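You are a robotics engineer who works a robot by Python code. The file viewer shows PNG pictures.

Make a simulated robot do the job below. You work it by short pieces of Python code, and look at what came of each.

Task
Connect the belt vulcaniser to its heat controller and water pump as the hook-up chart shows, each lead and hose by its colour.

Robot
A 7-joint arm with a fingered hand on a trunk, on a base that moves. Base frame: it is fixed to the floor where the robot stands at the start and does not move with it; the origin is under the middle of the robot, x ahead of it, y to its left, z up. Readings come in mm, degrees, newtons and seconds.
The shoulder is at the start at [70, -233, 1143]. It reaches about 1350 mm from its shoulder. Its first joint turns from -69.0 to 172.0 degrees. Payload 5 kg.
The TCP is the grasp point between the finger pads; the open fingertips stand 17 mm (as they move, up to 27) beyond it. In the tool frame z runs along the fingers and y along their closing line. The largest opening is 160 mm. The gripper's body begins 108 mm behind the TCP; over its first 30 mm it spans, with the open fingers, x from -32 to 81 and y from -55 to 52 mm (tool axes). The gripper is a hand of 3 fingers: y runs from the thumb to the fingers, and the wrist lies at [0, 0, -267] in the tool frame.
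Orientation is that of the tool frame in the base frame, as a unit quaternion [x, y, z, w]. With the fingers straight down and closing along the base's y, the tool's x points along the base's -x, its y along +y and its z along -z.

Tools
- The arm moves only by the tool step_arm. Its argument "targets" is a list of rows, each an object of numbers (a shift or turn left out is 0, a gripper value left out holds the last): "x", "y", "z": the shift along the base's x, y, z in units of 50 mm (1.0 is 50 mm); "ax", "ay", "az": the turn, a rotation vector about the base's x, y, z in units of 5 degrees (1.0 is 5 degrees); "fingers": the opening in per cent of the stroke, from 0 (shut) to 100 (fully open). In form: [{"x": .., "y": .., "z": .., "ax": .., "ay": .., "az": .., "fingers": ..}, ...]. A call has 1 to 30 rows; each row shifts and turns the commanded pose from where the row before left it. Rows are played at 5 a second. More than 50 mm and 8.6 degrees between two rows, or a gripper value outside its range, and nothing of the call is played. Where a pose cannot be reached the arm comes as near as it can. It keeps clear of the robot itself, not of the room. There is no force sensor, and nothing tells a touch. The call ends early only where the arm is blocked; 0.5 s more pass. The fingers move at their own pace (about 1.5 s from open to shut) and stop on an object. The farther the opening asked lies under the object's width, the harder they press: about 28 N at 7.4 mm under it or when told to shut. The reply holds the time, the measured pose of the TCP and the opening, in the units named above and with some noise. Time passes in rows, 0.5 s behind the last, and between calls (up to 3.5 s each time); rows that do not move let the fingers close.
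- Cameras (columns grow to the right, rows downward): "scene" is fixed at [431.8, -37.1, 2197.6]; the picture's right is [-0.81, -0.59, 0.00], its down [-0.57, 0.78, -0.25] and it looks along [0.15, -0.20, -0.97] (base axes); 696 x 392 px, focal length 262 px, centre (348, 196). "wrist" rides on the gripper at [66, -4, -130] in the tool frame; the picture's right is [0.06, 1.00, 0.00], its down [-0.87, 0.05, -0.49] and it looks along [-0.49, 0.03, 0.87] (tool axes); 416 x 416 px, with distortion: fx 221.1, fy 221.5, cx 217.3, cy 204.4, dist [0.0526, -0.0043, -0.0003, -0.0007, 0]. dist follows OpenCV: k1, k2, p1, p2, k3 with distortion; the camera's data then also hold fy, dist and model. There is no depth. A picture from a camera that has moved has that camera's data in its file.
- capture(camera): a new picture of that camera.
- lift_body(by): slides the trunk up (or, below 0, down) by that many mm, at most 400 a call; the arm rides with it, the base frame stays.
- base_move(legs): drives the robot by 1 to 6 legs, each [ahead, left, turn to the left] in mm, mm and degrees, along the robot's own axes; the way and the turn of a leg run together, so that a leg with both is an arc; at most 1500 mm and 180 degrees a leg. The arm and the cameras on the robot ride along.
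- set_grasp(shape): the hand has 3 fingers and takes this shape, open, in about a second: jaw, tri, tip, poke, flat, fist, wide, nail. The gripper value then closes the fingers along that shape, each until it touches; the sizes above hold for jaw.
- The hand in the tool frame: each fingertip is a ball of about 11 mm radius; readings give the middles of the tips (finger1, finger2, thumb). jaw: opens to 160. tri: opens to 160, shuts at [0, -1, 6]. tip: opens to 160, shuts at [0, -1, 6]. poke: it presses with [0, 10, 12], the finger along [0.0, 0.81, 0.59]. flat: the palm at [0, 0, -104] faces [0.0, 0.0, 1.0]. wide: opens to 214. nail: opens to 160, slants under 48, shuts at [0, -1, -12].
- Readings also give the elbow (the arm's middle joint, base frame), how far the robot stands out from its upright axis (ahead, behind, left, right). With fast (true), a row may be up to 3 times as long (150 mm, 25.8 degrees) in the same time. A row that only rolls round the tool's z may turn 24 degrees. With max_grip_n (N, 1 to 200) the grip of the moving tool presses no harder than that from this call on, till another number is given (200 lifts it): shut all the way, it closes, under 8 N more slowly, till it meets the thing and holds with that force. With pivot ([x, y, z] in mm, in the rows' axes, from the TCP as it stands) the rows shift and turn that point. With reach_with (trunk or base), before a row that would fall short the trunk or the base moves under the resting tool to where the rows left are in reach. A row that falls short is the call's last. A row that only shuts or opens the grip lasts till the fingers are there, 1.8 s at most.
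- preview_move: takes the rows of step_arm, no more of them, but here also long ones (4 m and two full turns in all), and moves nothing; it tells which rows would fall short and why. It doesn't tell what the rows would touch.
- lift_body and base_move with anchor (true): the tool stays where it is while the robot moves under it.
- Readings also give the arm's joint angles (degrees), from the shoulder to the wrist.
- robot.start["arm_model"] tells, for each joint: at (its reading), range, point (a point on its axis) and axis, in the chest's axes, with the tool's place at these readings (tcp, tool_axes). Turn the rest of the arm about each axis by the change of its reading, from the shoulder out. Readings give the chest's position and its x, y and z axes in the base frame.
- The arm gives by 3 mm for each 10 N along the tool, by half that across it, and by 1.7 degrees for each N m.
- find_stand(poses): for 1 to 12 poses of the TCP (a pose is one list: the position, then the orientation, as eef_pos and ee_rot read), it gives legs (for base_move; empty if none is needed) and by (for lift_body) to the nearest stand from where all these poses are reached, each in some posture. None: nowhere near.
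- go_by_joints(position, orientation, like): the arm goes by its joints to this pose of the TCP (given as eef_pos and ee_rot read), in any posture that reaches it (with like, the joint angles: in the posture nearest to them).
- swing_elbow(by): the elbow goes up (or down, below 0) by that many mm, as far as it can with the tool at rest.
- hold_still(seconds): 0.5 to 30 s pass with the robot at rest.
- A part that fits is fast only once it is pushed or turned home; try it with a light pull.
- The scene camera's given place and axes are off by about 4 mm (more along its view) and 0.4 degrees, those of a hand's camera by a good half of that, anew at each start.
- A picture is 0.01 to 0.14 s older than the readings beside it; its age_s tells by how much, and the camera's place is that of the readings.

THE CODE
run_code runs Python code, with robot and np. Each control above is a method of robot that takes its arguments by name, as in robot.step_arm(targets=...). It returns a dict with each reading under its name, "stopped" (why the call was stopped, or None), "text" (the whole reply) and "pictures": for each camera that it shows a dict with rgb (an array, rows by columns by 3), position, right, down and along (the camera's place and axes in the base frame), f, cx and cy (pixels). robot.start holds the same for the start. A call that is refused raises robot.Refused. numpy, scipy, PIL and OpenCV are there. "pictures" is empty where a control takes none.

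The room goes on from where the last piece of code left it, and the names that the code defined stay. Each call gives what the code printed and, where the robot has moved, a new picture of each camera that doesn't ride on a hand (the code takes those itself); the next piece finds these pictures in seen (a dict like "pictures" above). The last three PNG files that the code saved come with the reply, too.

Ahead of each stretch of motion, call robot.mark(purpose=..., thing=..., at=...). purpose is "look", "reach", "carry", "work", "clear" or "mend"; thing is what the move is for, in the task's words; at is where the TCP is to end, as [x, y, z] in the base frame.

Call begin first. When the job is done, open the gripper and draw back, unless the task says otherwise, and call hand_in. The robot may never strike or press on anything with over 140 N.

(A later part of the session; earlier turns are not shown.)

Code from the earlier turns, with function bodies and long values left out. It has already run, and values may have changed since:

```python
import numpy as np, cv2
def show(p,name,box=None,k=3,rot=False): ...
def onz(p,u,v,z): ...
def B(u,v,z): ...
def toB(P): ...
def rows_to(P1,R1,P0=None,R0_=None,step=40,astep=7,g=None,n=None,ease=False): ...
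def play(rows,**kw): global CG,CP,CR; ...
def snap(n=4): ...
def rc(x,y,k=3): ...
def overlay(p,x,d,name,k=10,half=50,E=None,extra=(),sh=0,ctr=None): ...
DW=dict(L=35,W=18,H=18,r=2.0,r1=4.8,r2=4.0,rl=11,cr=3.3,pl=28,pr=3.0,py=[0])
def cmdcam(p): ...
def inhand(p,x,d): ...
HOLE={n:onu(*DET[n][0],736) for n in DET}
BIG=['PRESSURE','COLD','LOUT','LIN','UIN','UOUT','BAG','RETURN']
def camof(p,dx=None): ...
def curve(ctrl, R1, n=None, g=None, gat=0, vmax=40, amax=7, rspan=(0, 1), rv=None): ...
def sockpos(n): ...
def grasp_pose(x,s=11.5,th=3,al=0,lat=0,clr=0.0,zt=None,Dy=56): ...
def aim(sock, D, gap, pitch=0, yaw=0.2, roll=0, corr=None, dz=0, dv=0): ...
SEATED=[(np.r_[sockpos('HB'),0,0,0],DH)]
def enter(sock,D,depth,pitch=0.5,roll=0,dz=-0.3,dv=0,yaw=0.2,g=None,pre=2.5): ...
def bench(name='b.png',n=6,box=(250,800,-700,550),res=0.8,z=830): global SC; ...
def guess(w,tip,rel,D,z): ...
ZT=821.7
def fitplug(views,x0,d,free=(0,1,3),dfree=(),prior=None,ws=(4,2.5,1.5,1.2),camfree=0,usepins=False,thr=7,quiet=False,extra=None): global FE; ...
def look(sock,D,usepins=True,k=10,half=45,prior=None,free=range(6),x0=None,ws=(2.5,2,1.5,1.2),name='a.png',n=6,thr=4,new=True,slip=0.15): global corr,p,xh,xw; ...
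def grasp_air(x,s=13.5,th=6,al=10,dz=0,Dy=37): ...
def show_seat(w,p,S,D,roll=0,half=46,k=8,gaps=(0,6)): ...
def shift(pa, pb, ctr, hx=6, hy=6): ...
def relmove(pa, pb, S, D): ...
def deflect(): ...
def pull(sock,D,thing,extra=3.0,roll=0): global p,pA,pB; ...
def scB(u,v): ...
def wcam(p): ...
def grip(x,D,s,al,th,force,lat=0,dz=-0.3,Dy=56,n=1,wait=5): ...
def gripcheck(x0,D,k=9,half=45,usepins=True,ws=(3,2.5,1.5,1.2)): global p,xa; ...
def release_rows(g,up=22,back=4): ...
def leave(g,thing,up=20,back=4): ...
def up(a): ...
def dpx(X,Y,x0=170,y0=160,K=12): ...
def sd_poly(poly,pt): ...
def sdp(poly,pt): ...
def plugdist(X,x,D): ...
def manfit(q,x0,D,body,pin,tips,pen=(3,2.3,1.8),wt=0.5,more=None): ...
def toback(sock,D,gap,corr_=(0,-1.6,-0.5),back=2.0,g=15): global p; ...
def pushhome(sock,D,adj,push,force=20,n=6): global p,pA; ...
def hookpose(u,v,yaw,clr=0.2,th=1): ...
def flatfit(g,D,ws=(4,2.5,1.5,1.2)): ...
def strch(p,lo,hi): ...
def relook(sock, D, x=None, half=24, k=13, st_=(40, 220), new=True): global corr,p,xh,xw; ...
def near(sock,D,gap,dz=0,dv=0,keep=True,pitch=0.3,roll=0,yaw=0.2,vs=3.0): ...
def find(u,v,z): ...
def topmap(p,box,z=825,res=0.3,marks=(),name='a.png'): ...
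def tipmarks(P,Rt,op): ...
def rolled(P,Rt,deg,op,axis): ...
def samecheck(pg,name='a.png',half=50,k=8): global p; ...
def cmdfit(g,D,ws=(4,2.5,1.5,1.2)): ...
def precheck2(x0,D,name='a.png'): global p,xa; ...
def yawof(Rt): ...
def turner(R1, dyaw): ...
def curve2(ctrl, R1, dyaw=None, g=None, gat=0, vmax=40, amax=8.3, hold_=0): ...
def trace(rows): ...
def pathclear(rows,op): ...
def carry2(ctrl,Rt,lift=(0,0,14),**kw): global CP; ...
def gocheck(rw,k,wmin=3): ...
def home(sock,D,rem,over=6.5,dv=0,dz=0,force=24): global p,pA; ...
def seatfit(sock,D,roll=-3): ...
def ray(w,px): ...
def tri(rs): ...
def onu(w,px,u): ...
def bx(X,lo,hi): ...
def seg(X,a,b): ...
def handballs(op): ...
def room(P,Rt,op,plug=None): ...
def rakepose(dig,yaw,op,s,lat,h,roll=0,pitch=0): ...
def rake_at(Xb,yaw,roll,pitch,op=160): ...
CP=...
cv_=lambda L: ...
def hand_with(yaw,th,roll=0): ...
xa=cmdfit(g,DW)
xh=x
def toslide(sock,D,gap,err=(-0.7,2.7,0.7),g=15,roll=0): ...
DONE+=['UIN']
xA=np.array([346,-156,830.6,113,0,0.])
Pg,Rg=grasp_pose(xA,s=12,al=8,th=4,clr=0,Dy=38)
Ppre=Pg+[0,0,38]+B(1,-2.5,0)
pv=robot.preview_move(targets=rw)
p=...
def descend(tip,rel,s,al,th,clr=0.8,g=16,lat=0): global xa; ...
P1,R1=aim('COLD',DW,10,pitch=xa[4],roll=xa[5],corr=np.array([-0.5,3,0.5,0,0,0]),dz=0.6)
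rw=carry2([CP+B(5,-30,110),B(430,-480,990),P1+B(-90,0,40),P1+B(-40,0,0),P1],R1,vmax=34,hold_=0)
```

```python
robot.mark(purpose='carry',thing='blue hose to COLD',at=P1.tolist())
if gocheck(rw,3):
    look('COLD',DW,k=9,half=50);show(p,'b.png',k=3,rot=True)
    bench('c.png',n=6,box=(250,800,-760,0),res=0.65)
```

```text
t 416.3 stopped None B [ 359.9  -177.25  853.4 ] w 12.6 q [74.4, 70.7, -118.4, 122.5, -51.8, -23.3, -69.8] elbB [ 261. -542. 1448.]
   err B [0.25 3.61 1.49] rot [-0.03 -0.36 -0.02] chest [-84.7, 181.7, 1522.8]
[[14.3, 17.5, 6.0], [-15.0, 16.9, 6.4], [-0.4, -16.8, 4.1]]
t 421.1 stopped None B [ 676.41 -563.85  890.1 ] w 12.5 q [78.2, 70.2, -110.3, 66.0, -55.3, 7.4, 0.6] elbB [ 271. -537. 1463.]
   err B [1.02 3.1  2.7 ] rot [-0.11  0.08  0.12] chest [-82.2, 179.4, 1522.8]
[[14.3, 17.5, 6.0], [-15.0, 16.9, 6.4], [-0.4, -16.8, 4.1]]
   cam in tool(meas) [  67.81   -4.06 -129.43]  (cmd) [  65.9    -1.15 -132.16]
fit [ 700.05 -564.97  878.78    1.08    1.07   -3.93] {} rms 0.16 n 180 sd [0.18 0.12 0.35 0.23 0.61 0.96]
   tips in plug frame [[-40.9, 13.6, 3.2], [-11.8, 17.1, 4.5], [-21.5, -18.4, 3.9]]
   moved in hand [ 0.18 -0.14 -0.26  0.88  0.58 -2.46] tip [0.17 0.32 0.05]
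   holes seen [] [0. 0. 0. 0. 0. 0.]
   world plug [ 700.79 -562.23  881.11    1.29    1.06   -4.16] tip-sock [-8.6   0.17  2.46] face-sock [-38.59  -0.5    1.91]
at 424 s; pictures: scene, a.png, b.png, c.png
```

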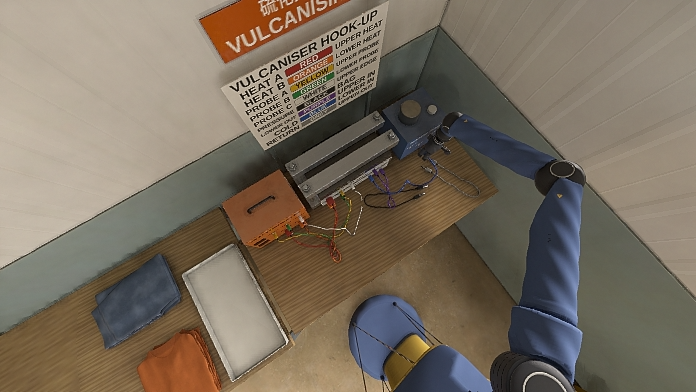

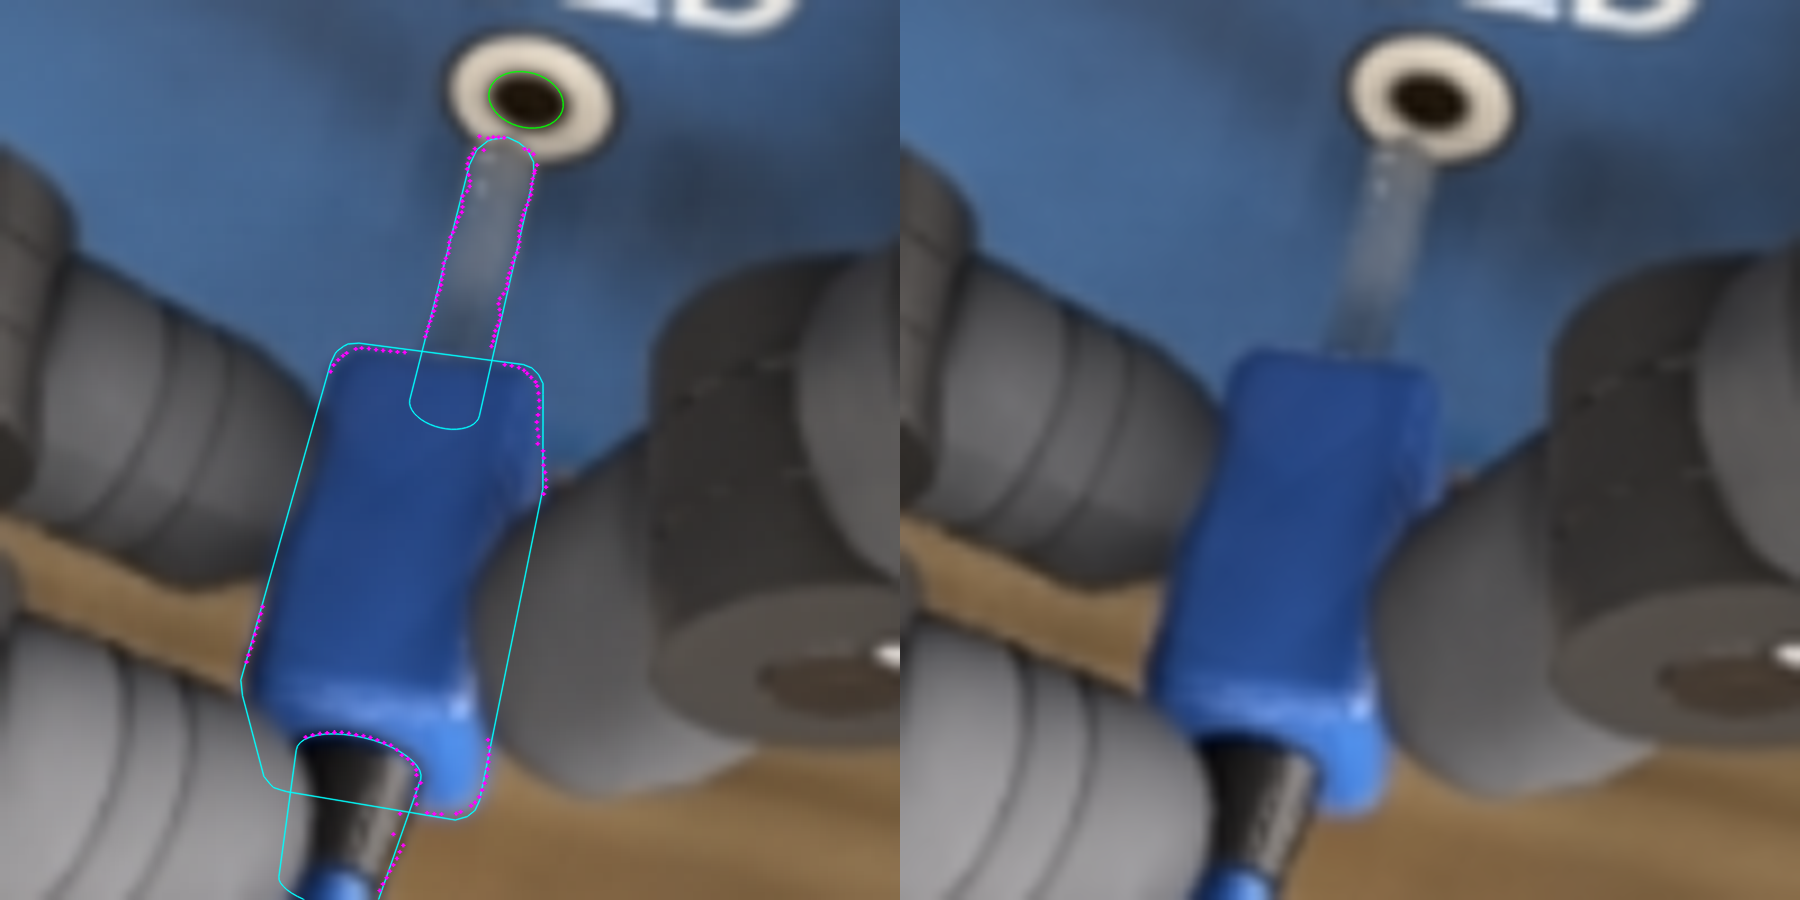

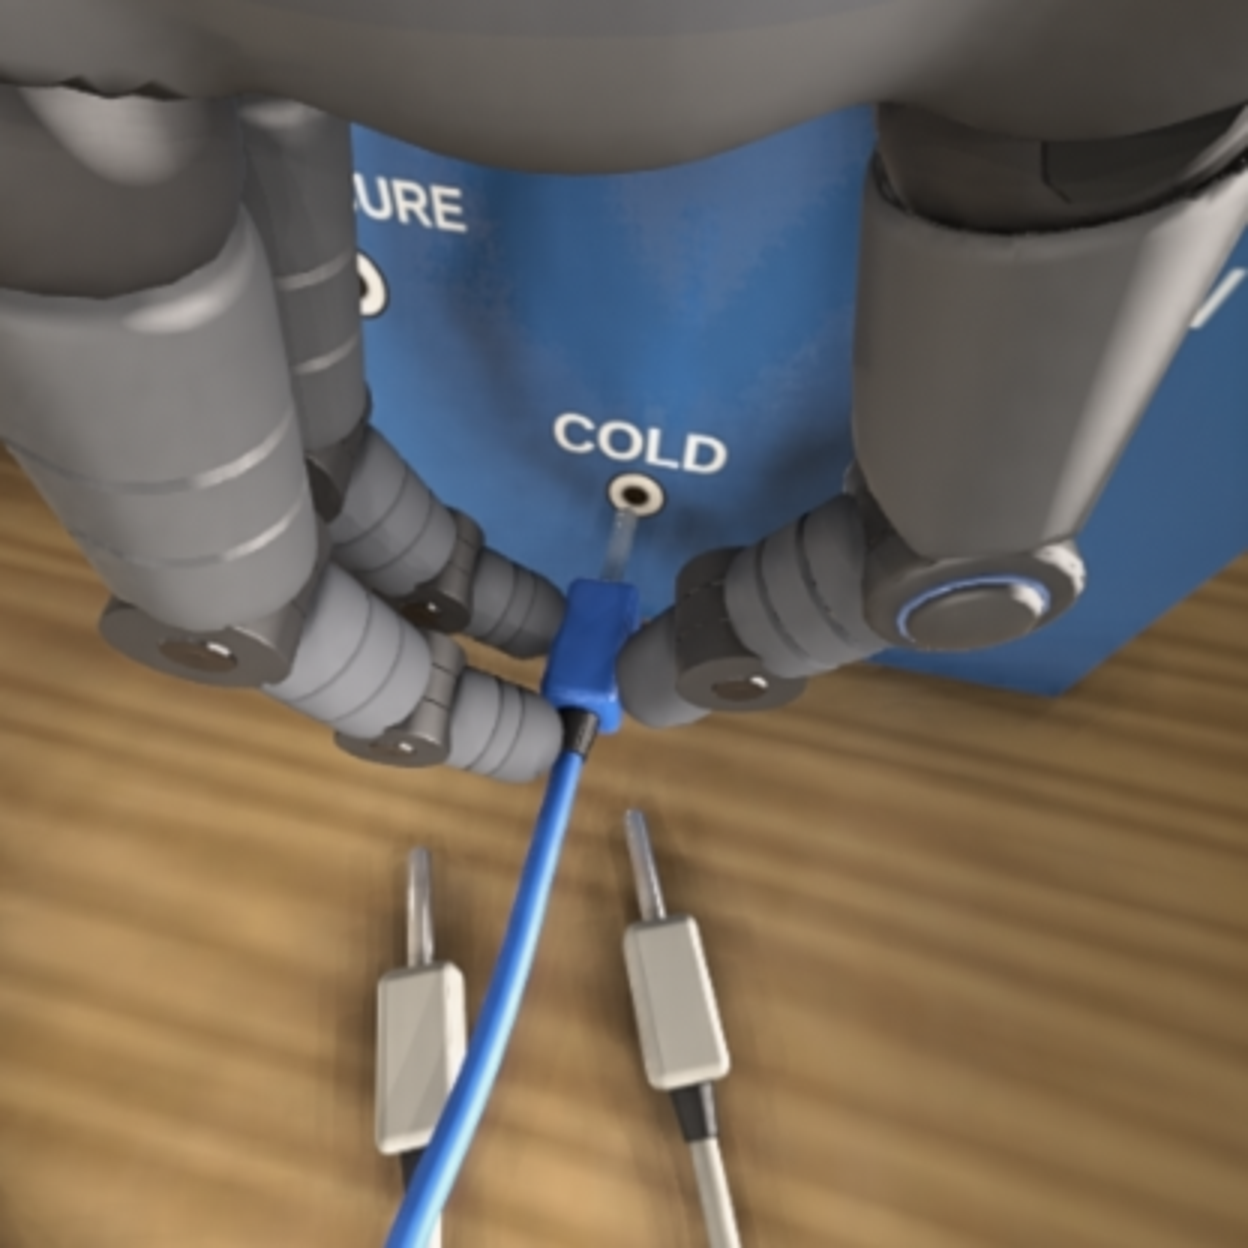

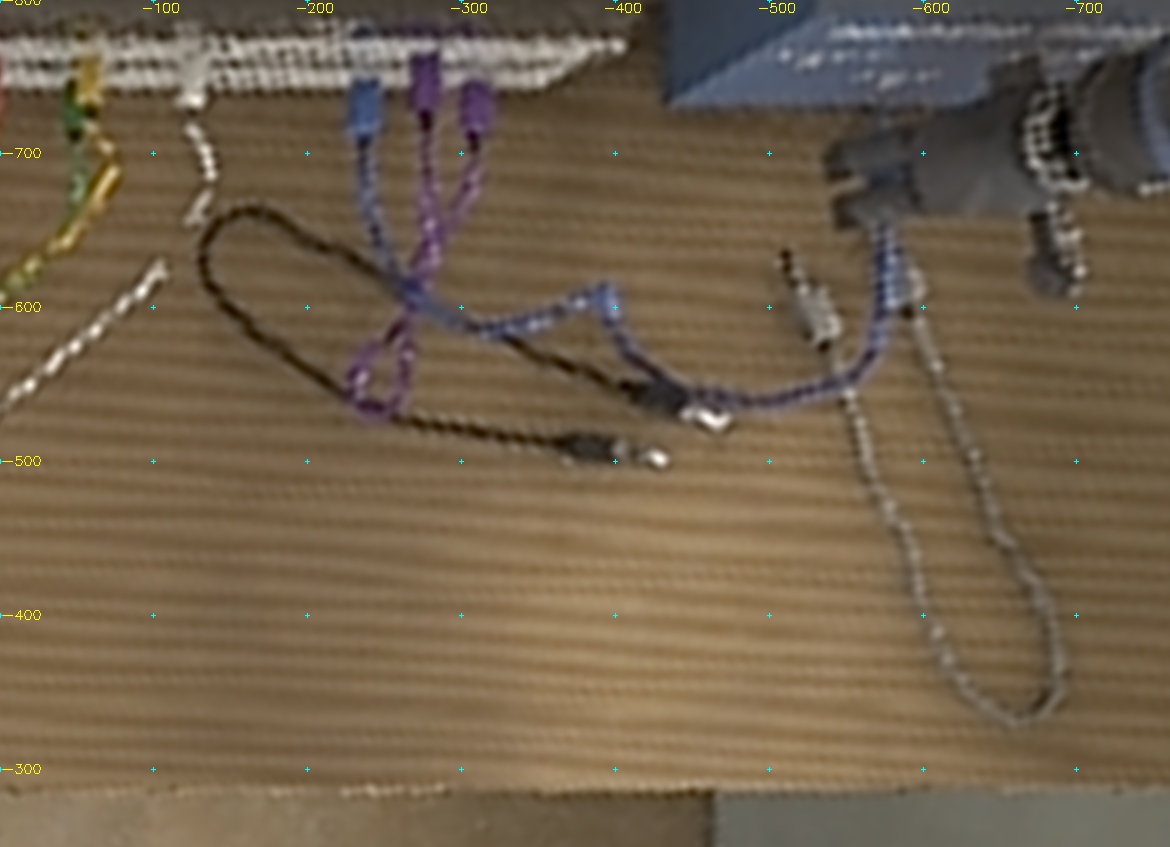

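```python
pcold=p;w=camof(p);print('pump foot',toB(onz(w,*rc(1063,692),ZT)),toB(onz(w,*rc(900,665),ZT)),sockpos('COLD'))
robot.mark(purpose='work',thing='blue hose into COLD',at=(CP+B(39,0,-2)).tolist())
enter('COLD',DW,6,pitch=0.6,roll=xh[5],dz=0.0,yaw=0.0,pre=2.5)
relook('COLD',DW,half=26);print(deflect())
```

```text
pump foot [ 742.06 -708.24  821.7 ] [ 740.09 -657.33  821.7 ] [ 739.37 -561.73  879.2 ]
t 425.7 stopped None B [ 690.03 -563.38  887.3 ] w 12.5 q [77.7, 68.4, -110.0, 63.2, -55.6, 8.2, 1.2] elbB [ 286. -527. 1462.]
   err B [0.01 2.6  1.92] rot [-0.21 -0.3   0.17] chest [-82.6, 179.7, 1522.9]
[[14.8, 16.5, 6.2], [-15.0, 16.9, 6.4], [-0.4, -16.8, 4.1]]
   cam in tool(meas) [  66.47   -3.34 -128.61]  (cmd) [  66.56   -0.45 -130.23]
   holes [] corr [0.16 2.83 1.16] tip-sock [ 5.42  0.2  -1.03] [ 0.21  0.86 -4.17]
-0.39818122238704556
at 426 s; pictures: scene, a.png
```

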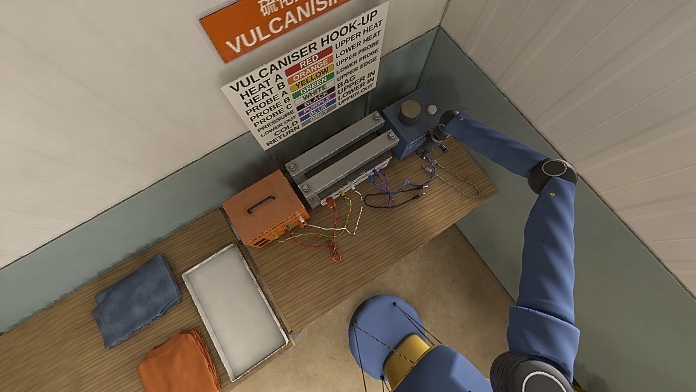

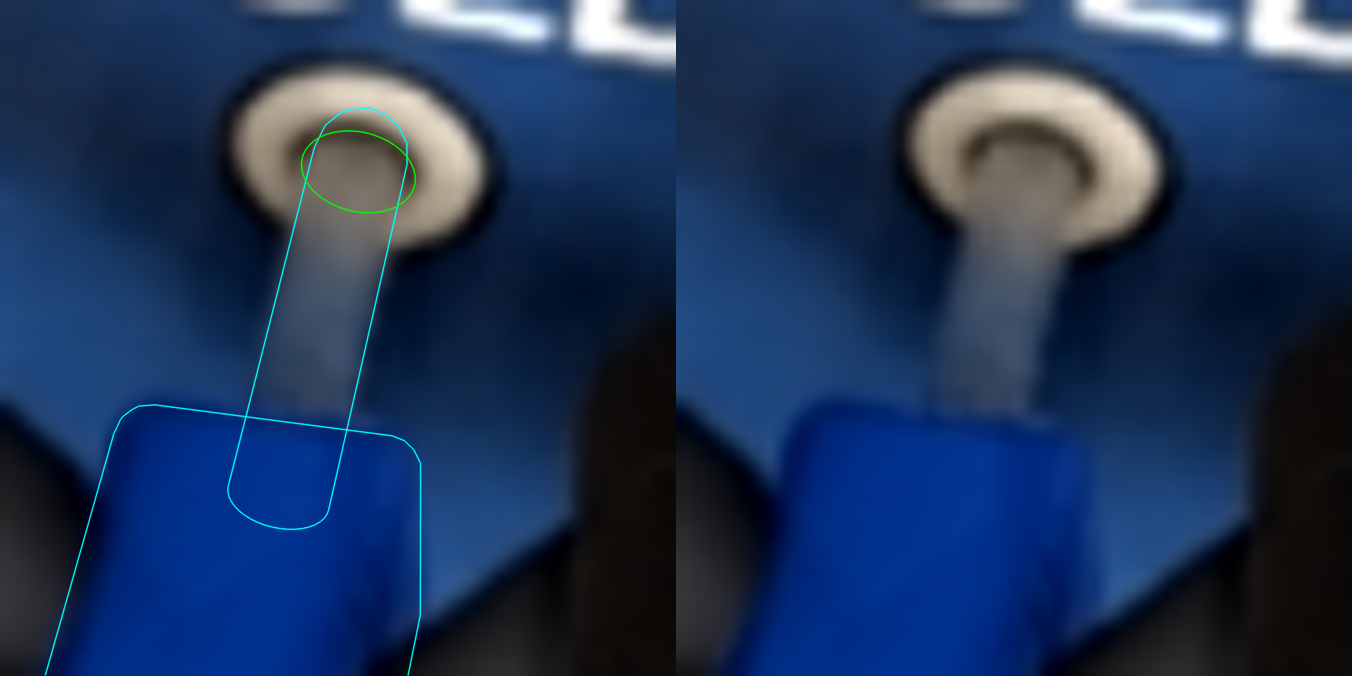

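```python
home('COLD',DW,25.0,dv=-0.2,dz=1.0);seatfit('COLD',DW,-4)
```

```text
t 428.4 stopped None B [ 714.63 -564.2   888.6 ] w 12.9 q [77.4, 64.6, -110.0, 56.8, -57.0, 10.8, -0.7] elbB [ 313. -505. 1451.]
   err B [-6.89  1.98  2.22] rot [-0.38  0.36  0.16] chest [-86.6, 182.4, 1523.4]
[[14.5, 15.8, 5.6], [-14.8, 17.7, 5.2], [-0.1, -14.9, 3.9]]
   cam in tool(meas) [  66.58   -3.86 -129.93]  (cmd) [  72.02   -0.42 -133.07]
   deflect -5.898481715778284 []
fit [ 739.29 -561.87  879.08    0.45    1.53   -7.3 ] {} rms 0.16 n 96 sd [0.3  0.17 0.29 0.38 1.1  1.33]
   face-sock [-0.08 -0.15 -0.12] [ 0.45  1.53 -7.3 ] (1.0, -6.2)
at 428 s; pictures: scene, a.png
```

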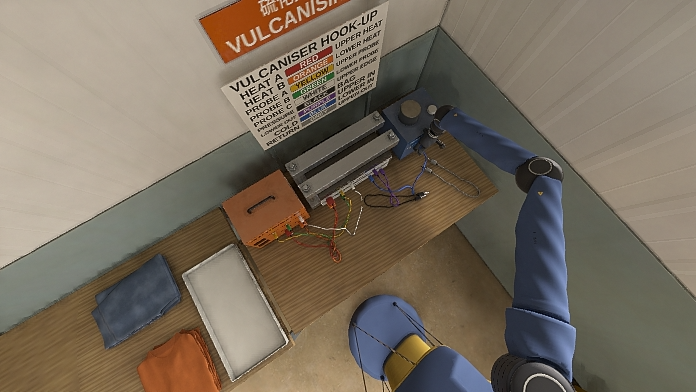

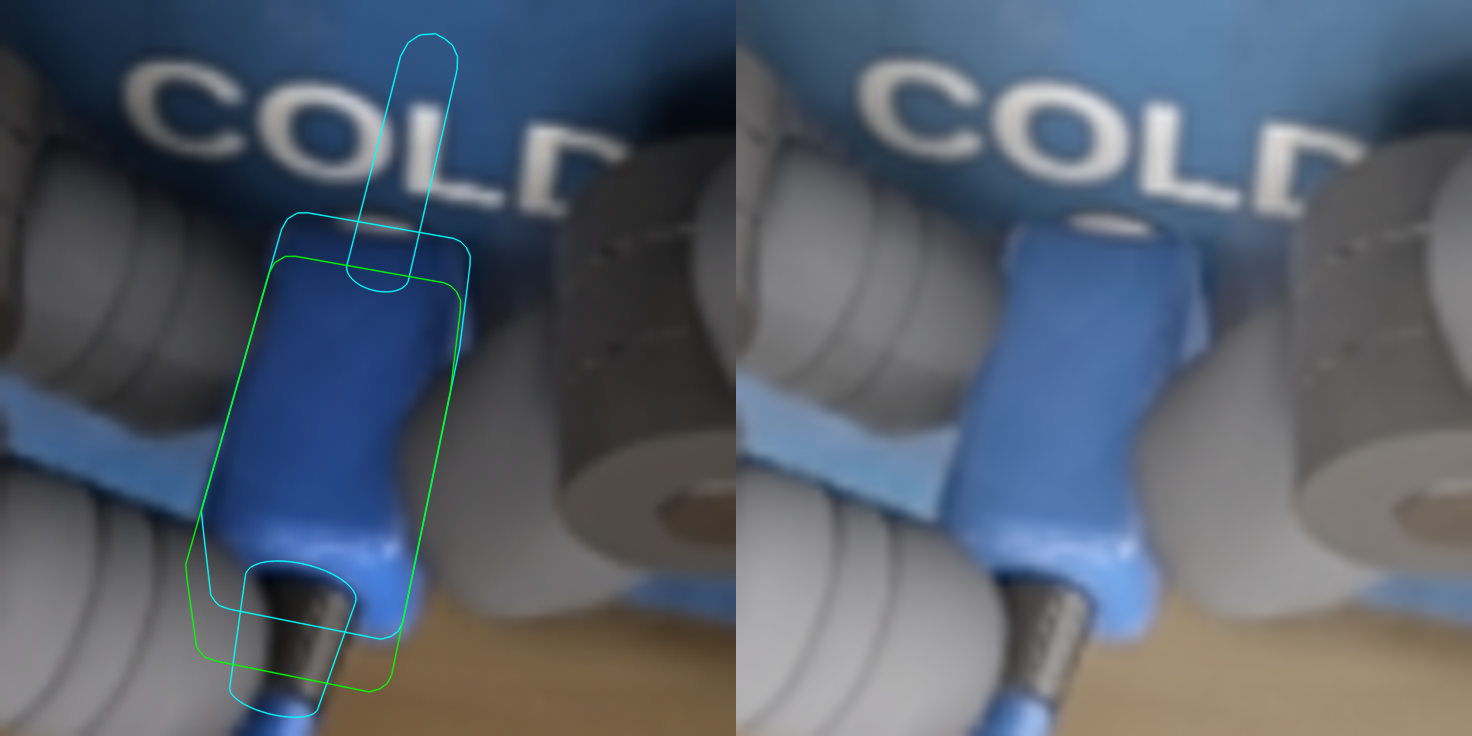

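```python
pull('COLD',DW,'blue hose at COLD',extra=4.0);seatfit('COLD',DW,-6)
show(p,'c.png',k=3,rot=True)
bench('b.png',n=10,box=(250,800,-760,0),res=0.5)
```

```text
t 429.3 stopped None B [ 713.59 -562.88  889.8 ] w 13.0 q [77.5, 65.5, -109.6, 58.4, -56.9, 9.8, -0.1] elbB [ 308. -507. 1453.]
   err B [1.97 3.3  3.42] rot [-0.43  0.11 -0.07] chest [-83.8, 180.6, 1523.5]
   cam in tool(meas) [  65.64   -4.11 -128.88]  (cmd) [  62.62   -0.18 -132.4 ]
   panel moved 0.61 plug moved 0.67 plug toward panel 0.05
   deflection now 2.9
fit [ 739.72 -561.59  879.13   -0.51    1.48   -7.99] {} rms 0.16 n 94 sd [0.3  0.19 0.29 0.42 1.06 1.42]
   face-sock [ 0.34  0.14 -0.07] [-0.51  1.48 -7.99] (2.0, -4.6)
at 429 s; pictures: scene, a.png, c.png, b.png
```

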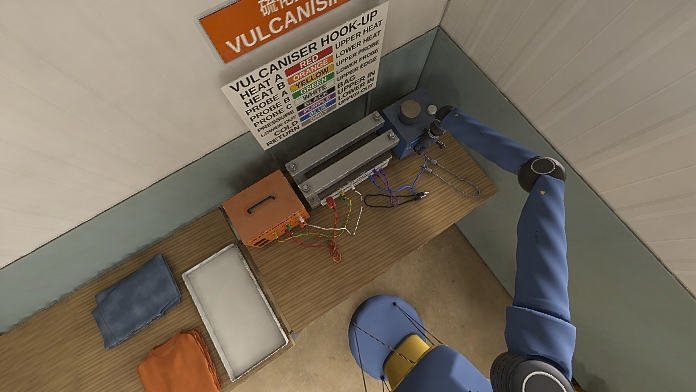

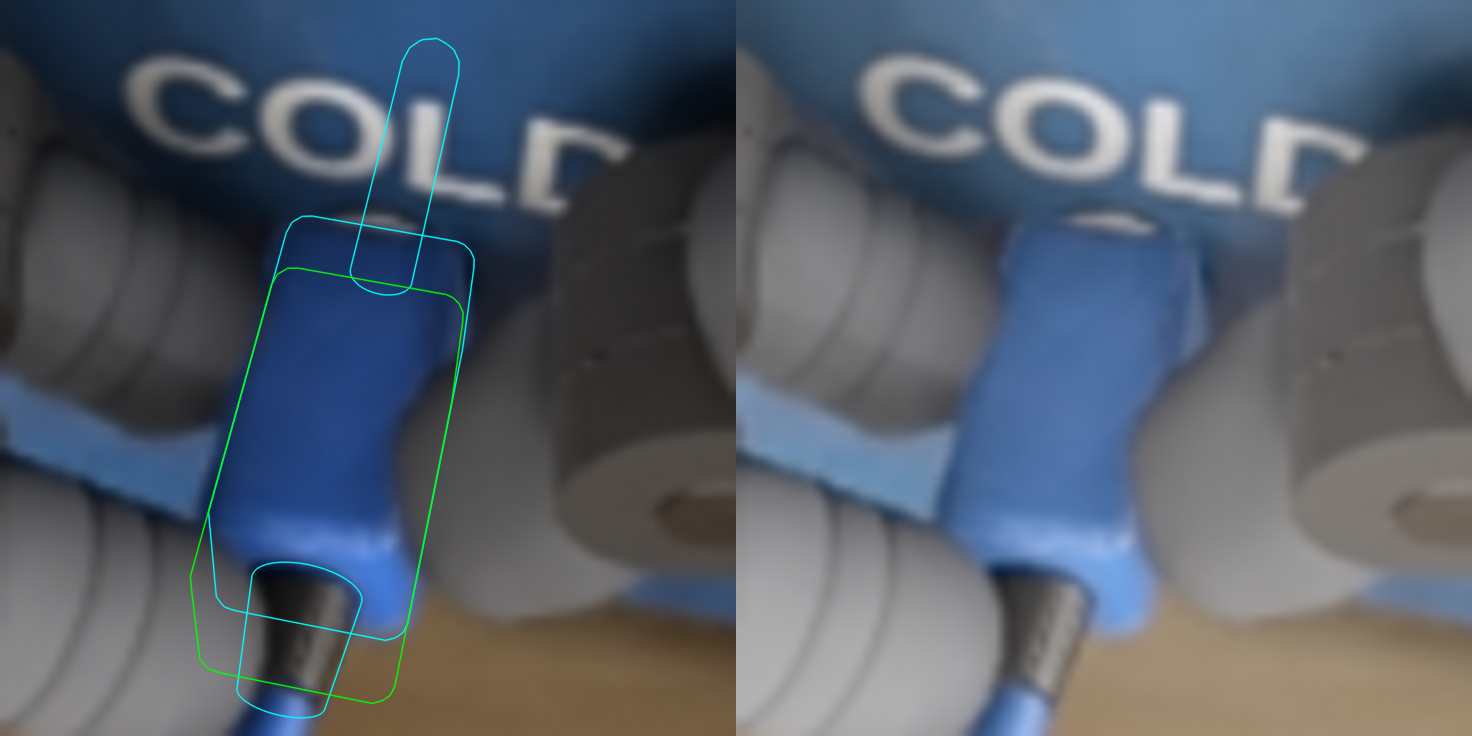

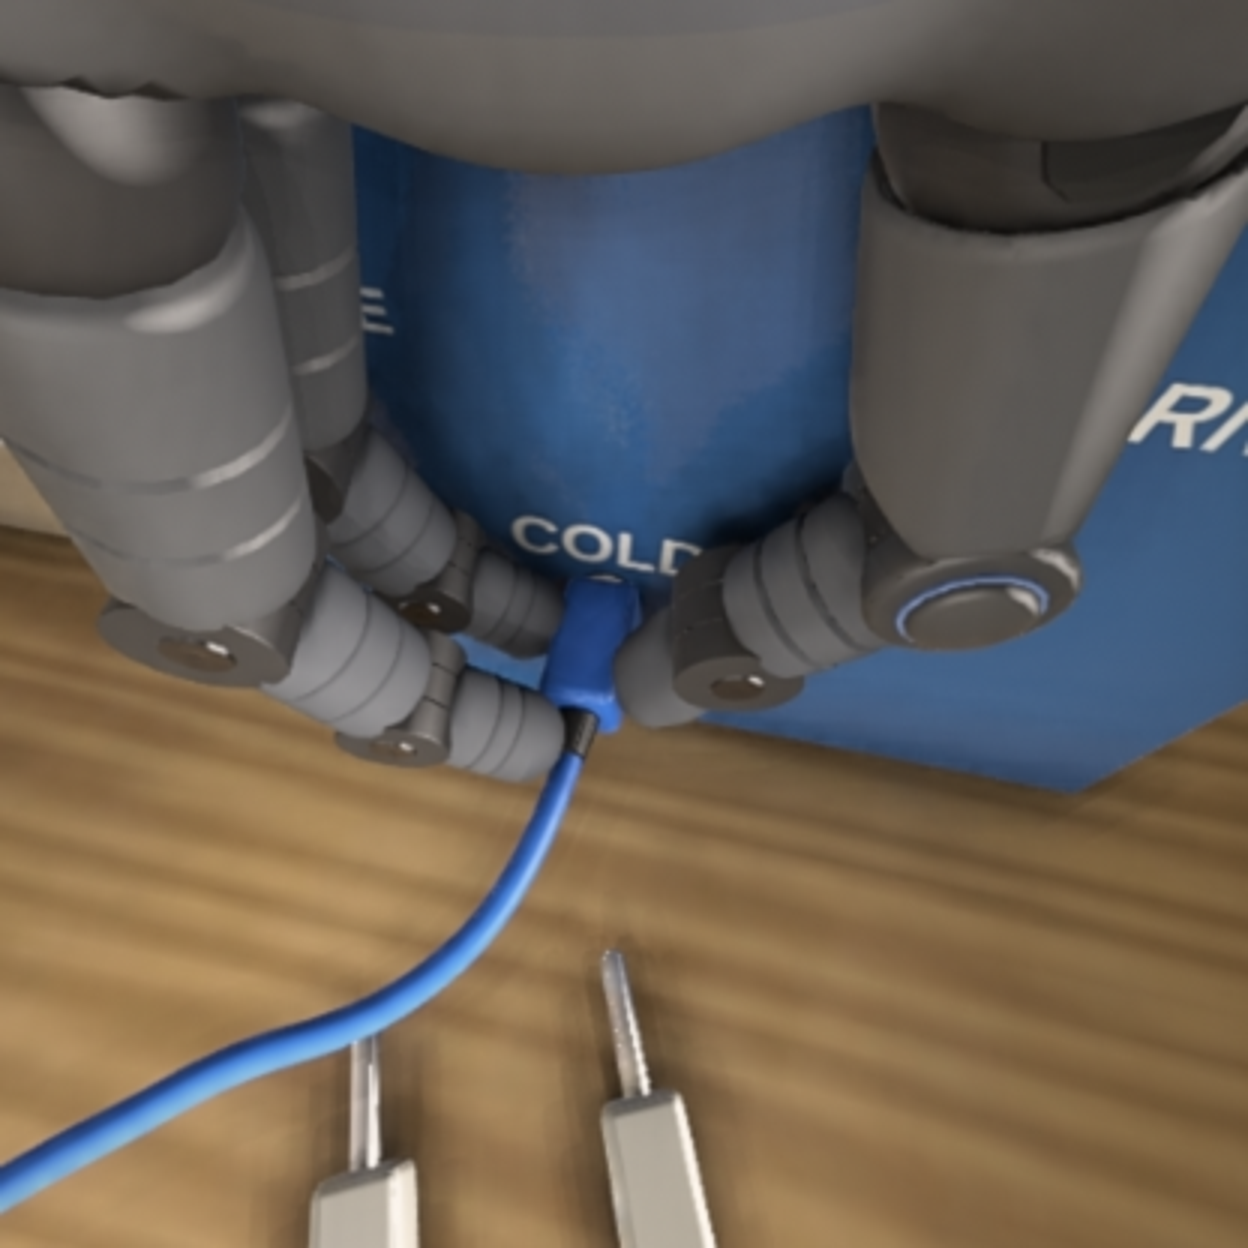

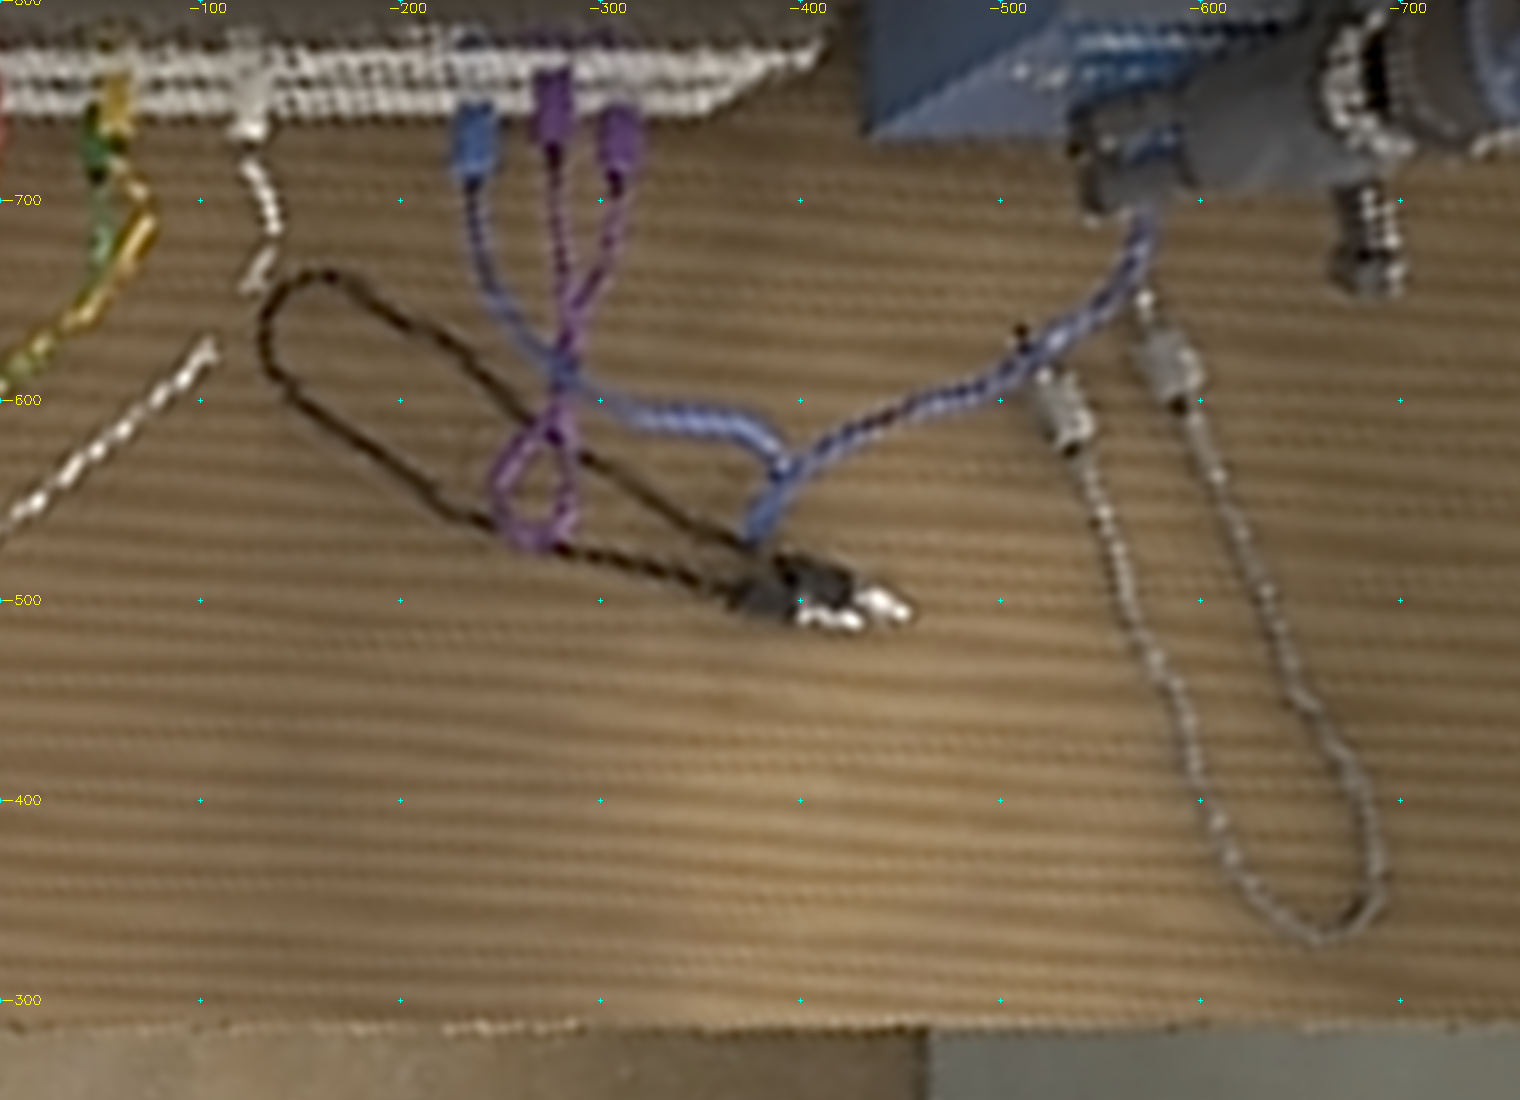

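```python
DONE+=['COLD'];SEATED.append((np.r_[sockpos('COLD'),0,0,0],DW))
w1=camof(pcold);w2=camof(p)
print('E end',onu(w1,rc(467,215),740),'PRESSURE',sockpos('PRESSURE'),'ring right',onu(w1,rc(387,290),740))
print('COLD label',onu(w1,rc(554,432),740),onu(w1,rc(727,457),740))
print('N end',onu(w1,rc(1245,272),740),onu(w1,rc(1198,325),740),'R',onu(w2,rc(1130,442),740),onu(w2,rc(1162,385),740),onu(w2,rc(1192,448),740),'N start',onu(w2,rc(1215,450),740))
for nm,t_,r_ in (('A',(420,848),(415,1205)),('B',(633,810),(702,1138))):
    g=guess(w1,t_,r_,DW,830.6);x,d=fitplug([w1],g,DW,free=(0,1,3),usepins=True);globals()['xG'+nm]=x
    overlay(w1,x,DW,nm.lower()+'.png',5,75,FE[0][0])
```

```text
E end [ 740.  -522.   947.1] PRESSURE [ 739.16 -491.47  929.2 ] ring right [ 740.  -499.8  928.4]
COLD label [ 740.  -538.4  896.3] [ 740.  -584.6  897.7]
N end [ 740.  -660.7  952.9] [ 740.  -660.5  943.6] R [ 740.  -641.7  944. ] [ 740.  -639.3  953.8] [ 740.  -650.1  944.3] N start [ 740.  -653.1  944.4]
   len 72.6
fit [ 615.41 -535.78  830.6    23.08    0.      0.  ] {} rms 0.18 n 272 sd [0.08 0.06 0.14]
   len 73.2
fit [ 638.87 -590.43  830.6    23.1     0.      0.  ] {} rms 0.19 n 335 sd [0.08 0.05 0.12]
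at 429 s; pictures: a.png, b.png
```

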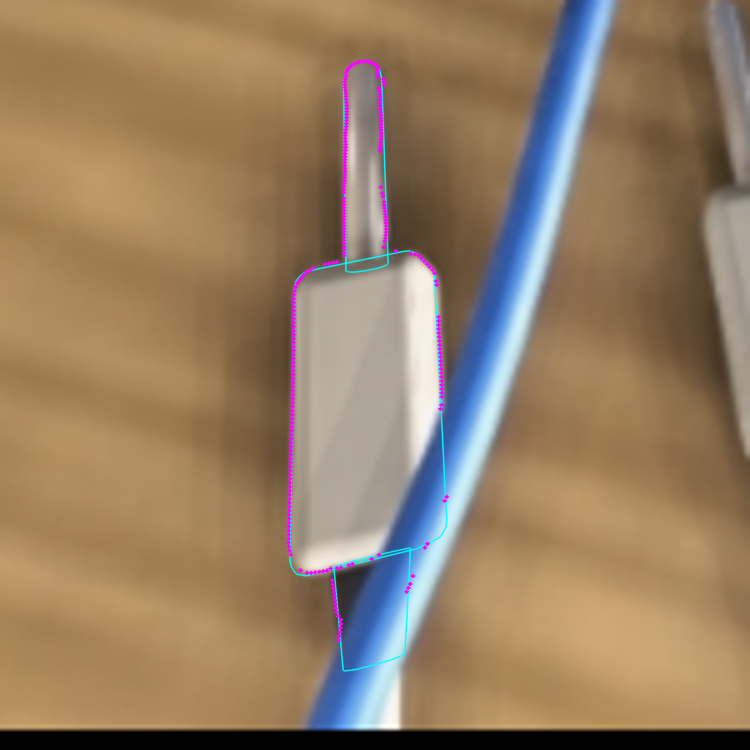

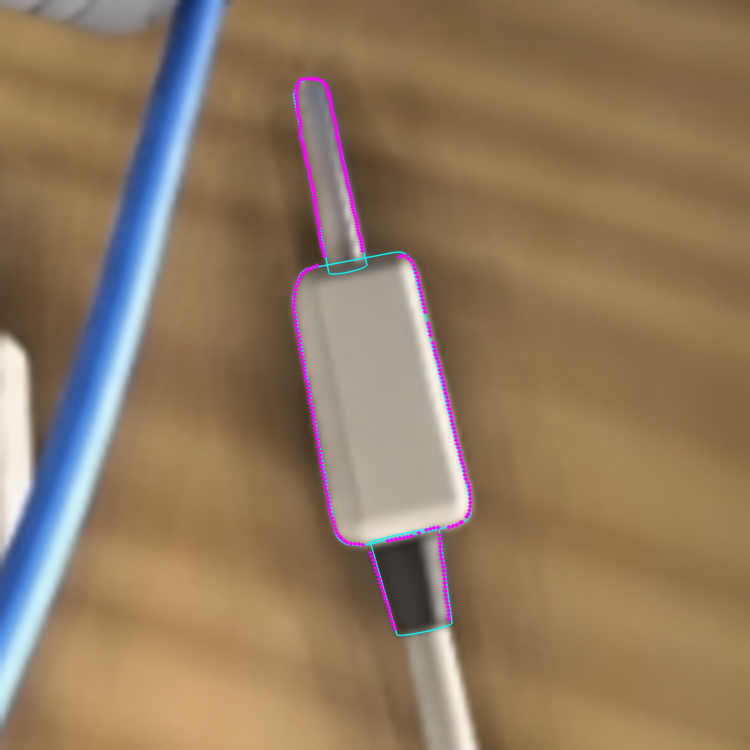

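```python
HOLE['RETURN']=np.array([739.6,-631.8,929.3])
print(BIG);BIG=list(BIG)+(['RETURN'] if 'RETURN' not in BIG else [])
leave(15,'blue hose at COLD',up=24,back=8)
Pg,Rg=grasp_pose(xGB,s=11.7,al=8,th=4,clr=0,Dy=38);Ppre=Pg+[0,0,32]+B(-0.5,-3,-1.5)
rw=curve2([CP+B(-40,-20,12),Ppre+[0,0,35],Ppre],Rg,g=16,vmax=24,hold_=0)
print(len(rw),[min(list(room(a,b,26).values())[:6]) for a,b in trace(rw)])
robot.mark(purpose='reach',thing='grey hose plug',at=Pg.tolist())
r=play(rw)
p=snap(6);show(p,'b.png',k=3,rot=True)
xa=cmdfit(xGB+[-0.5,-3,0,0,0,0],DW);inhand(p,xa,DW);overlay(cmdcam(p),xa,DW,'a.png',6,55,FE[0][0]);print(xa)
```

```text
['PRESSURE', 'COLD', 'LOUT', 'LIN', 'UIN', 'UOUT', 'BAG', 'RETURN']
t 430.9 stopped None B [ 703.63 -561.43  912.5 ] w 23.5 q [79.4, 67.8, -108.9, 62.1, -58.7, 8.1, 0.2] elbB [ 291. -525. 1467.]
   err B [0.   4.75 2.12] rot [-0.4   0.    0.05] chest [-84.1, 181.0, 1523.5]
7 [9.9, 16.7, 24.7, 38.7, 53.0, 62.1, 66.0]
t 432.9 stopped None B [ 618.87 -600.47  870.  ] w 23.9 q [77.7, 74.9, -113.7, 68.8, -51.3, 9.6, -22.5] elbB [ 232. -562. 1474.]
   err B [ 2.63  3.54 -0.21] rot [-0.13 -0.08  0.14] chest [-83.9, 180.6, 1523.7]
   cam in tool(meas) [  66.07   -3.32 -130.85]  (cmd) [  62.01   -1.49 -130.38]
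fit [ 636.5  -594.38  830.47   22.93    0.      0.  ] {} rms 0.22 n 239 sd [0.12 0.08 0.18]
   tips in plug frame [[-39.9, 21.2, 31.3], [-9.6, 24.3, 33.2], [-18.1, -25.5, 34.7]]
[ 636.5  -594.38  830.47   22.93    0.      0.  ]
at 433 s; pictures: scene, b.png, a.png
```

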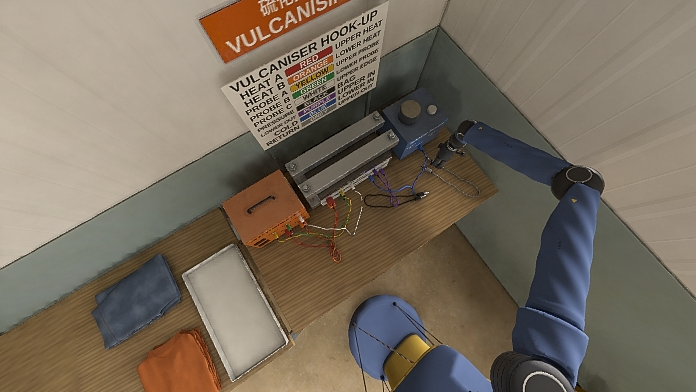

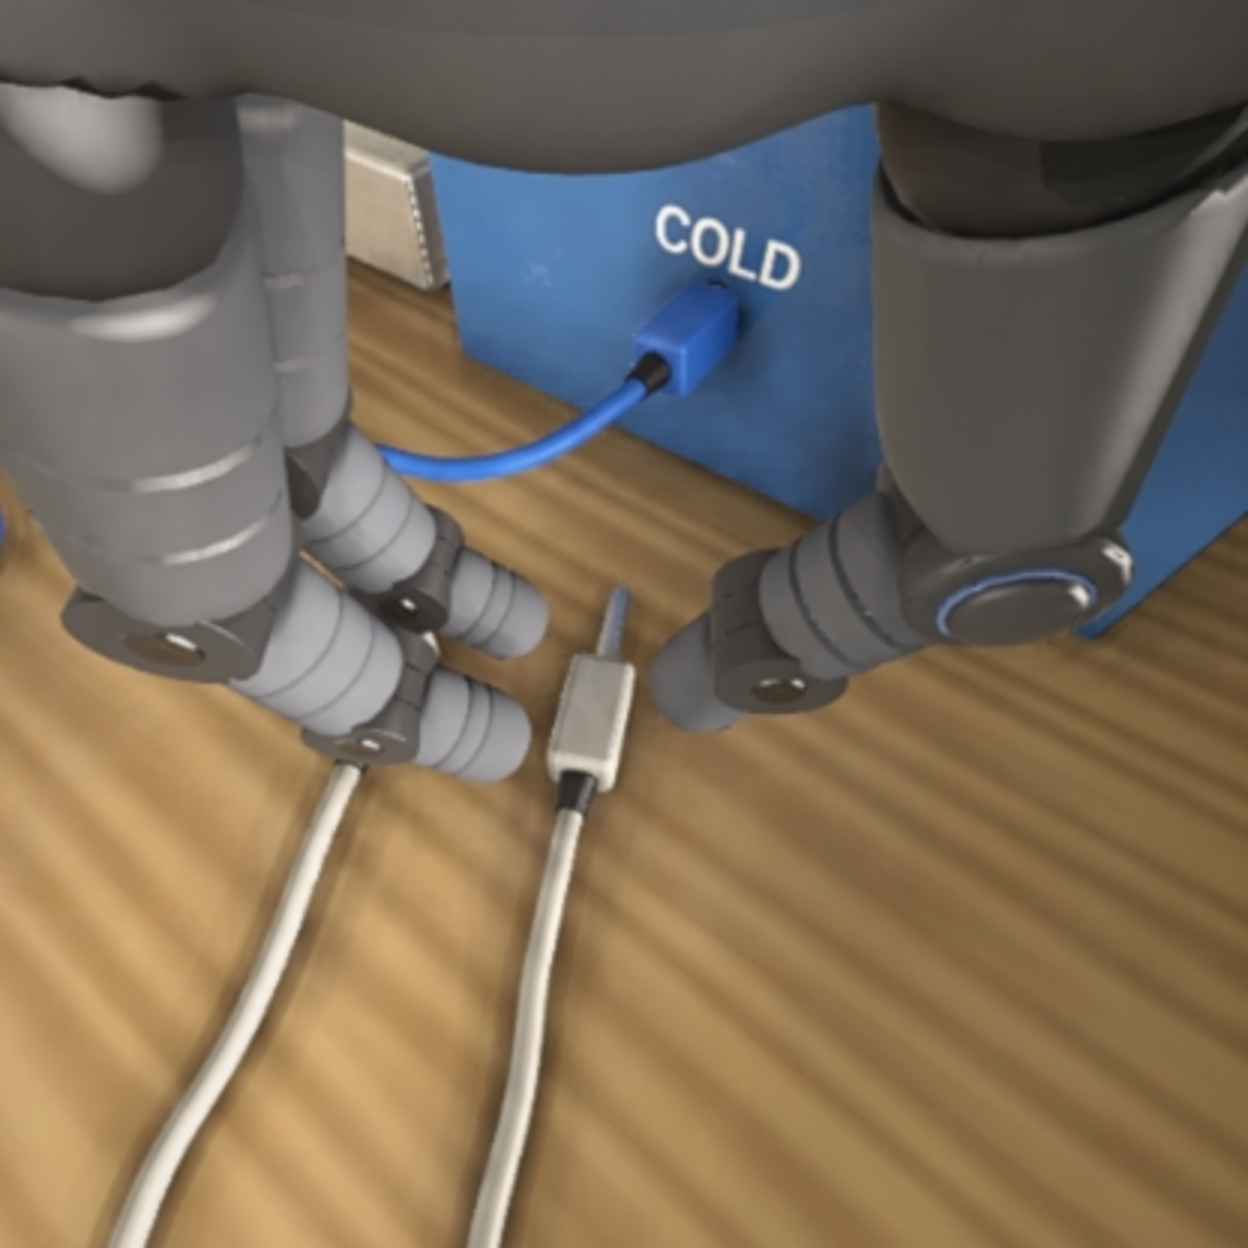

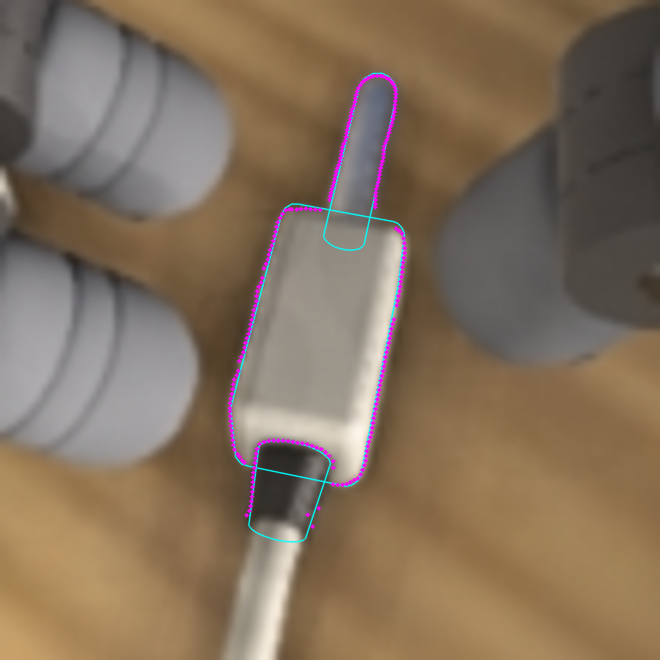

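```python
Pg,Rg=grasp_pose(xa,s=11.7,al=8,th=4,clr=0.5,Dy=38)
r=play(curve([Pg+[0,0,18],Pg],Rg,vmax=13));precheck2(xa,DW);print(xa)
```

```text
t 433.9 stopped None B [ 614.77 -600.1   841.5 ] w 23.9 q [74.5, 73.6, -113.6, 67.1, -48.3, 10.3, -22.0] elbB [ 239. -555. 1456.]
   err B [0.43 4.8  1.29] rot [-0.13 -0.08  0.31] chest [-84.1, 180.5, 1523.8]
   cam in tool(meas) [  67.57   -4.16 -130.54]  (cmd) [  64.65   -0.37 -131.68]
fit [ 638.71 -594.5   829.17   22.85    0.      0.  ] {} rms 0.22 n 245 sd [0.12 0.07 0.16]
   tips in plug frame [[-43.9, 22.1, 2.6], [-13.6, 25.2, 4.5], [-22.2, -24.6, 6.0]]
[ 638.71 -594.5   829.17   22.85    0.      0.  ]
at 434 s; pictures: scene, a.png
```

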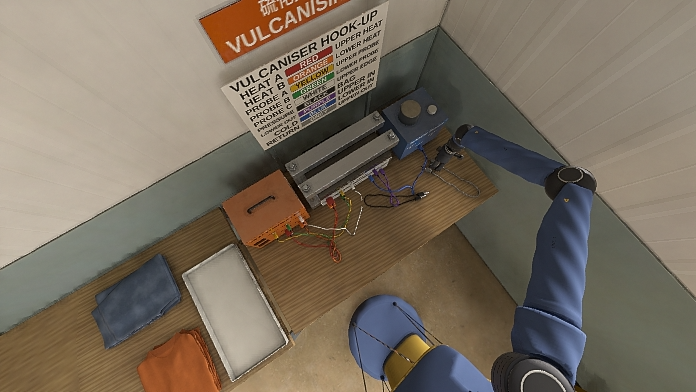

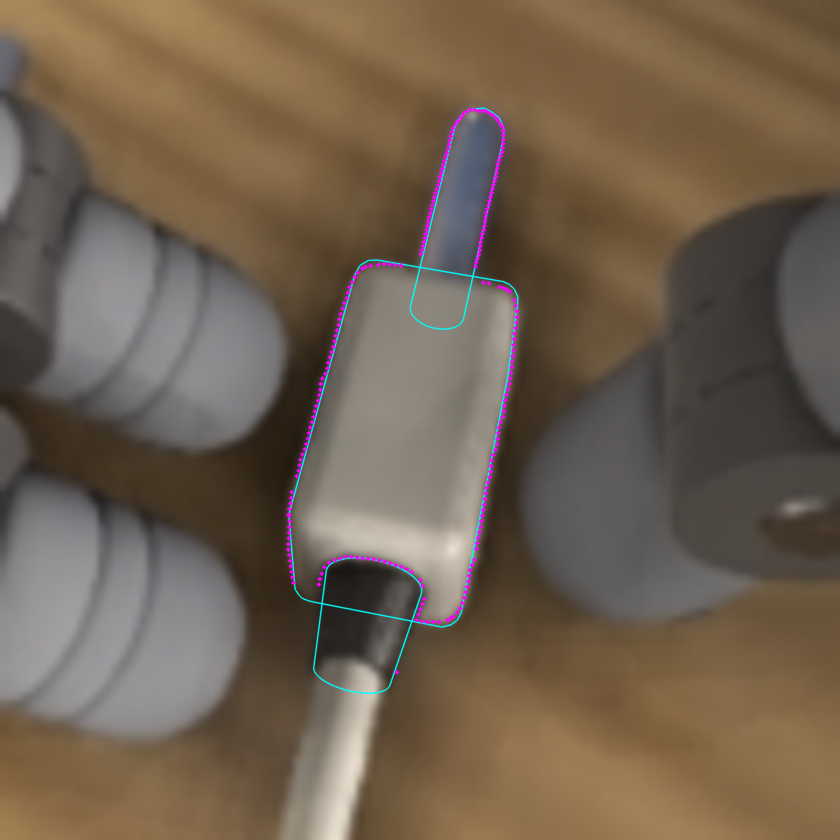

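```python
grip(xa,DW,s=11.7,al=8,th=4,force=17,dz=-2.8,Dy=38)
gripcheck(xa,DW);pg=p
P1,R1=aim('RETURN',DW,11,pitch=xa[4],roll=xa[5],corr=np.array([0.8,3.3,1.8,0,0,0]),dz=0.3)
rw=carry2([CP+B(0,-15,60),P1+B(-35,0,0),P1],R1,vmax=22,hold_=0)
print(len(rw),toB(P1),[min(list(room(a,b,12).values())[:6]) for a,b in trace(rw)])
print(robot.preview_move(targets=rw+rows_to(P1+B(48,0,0),R1,P1,R1,n=2))['text'])
```

```text
adjust [ 2.19 -0.09 -2.8 ] 0.1
t 436.2 stopped None B [ 616.83 -600.18  840.3 ] w 11.9 q [74.1, 73.1, -113.5, 66.3, -48.1, 10.8, -21.6] elbB [ 241. -553. 1455.]
   err B [0.3  4.81 2.89] rot [-0.01  0.23 -0.06] chest [-84.2, 181.1, 1523.8]
[[14.1, 15.1, 6.1], [-14.8, 15.9, 7.4], [0.2, -17.2, 4.1]]
   cam in tool(meas) [  67.27   -4.84 -127.95]  (cmd) [  63.9    -1.06 -130.92]
fit [ 639.12 -595.58  828.9    22.32   -0.33   -2.81] {} rms 0.16 n 171 sd [0.24 0.13 0.31 0.19 0.5  0.95]
   tips in plug frame [[-40.2, 12.7, 1.7], [-11.7, 17.7, 2.8], [-21.9, -17.4, 3.6]]
10 [ 673.33 -635.41  936.48] [70.5, 69.5, 68.7, 65.4, 61.4, 59.2, 59.8, 61.4, 54.8, 43.1]
every row is in reach
fingertips at the last pose, as now bent (base frame): [[439.0, -829.0, 931.0], [469.0, -834.0, 932.0], [447.0, -863.0, 934.0]]
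at 436 s; pictures: scene, a.png
```

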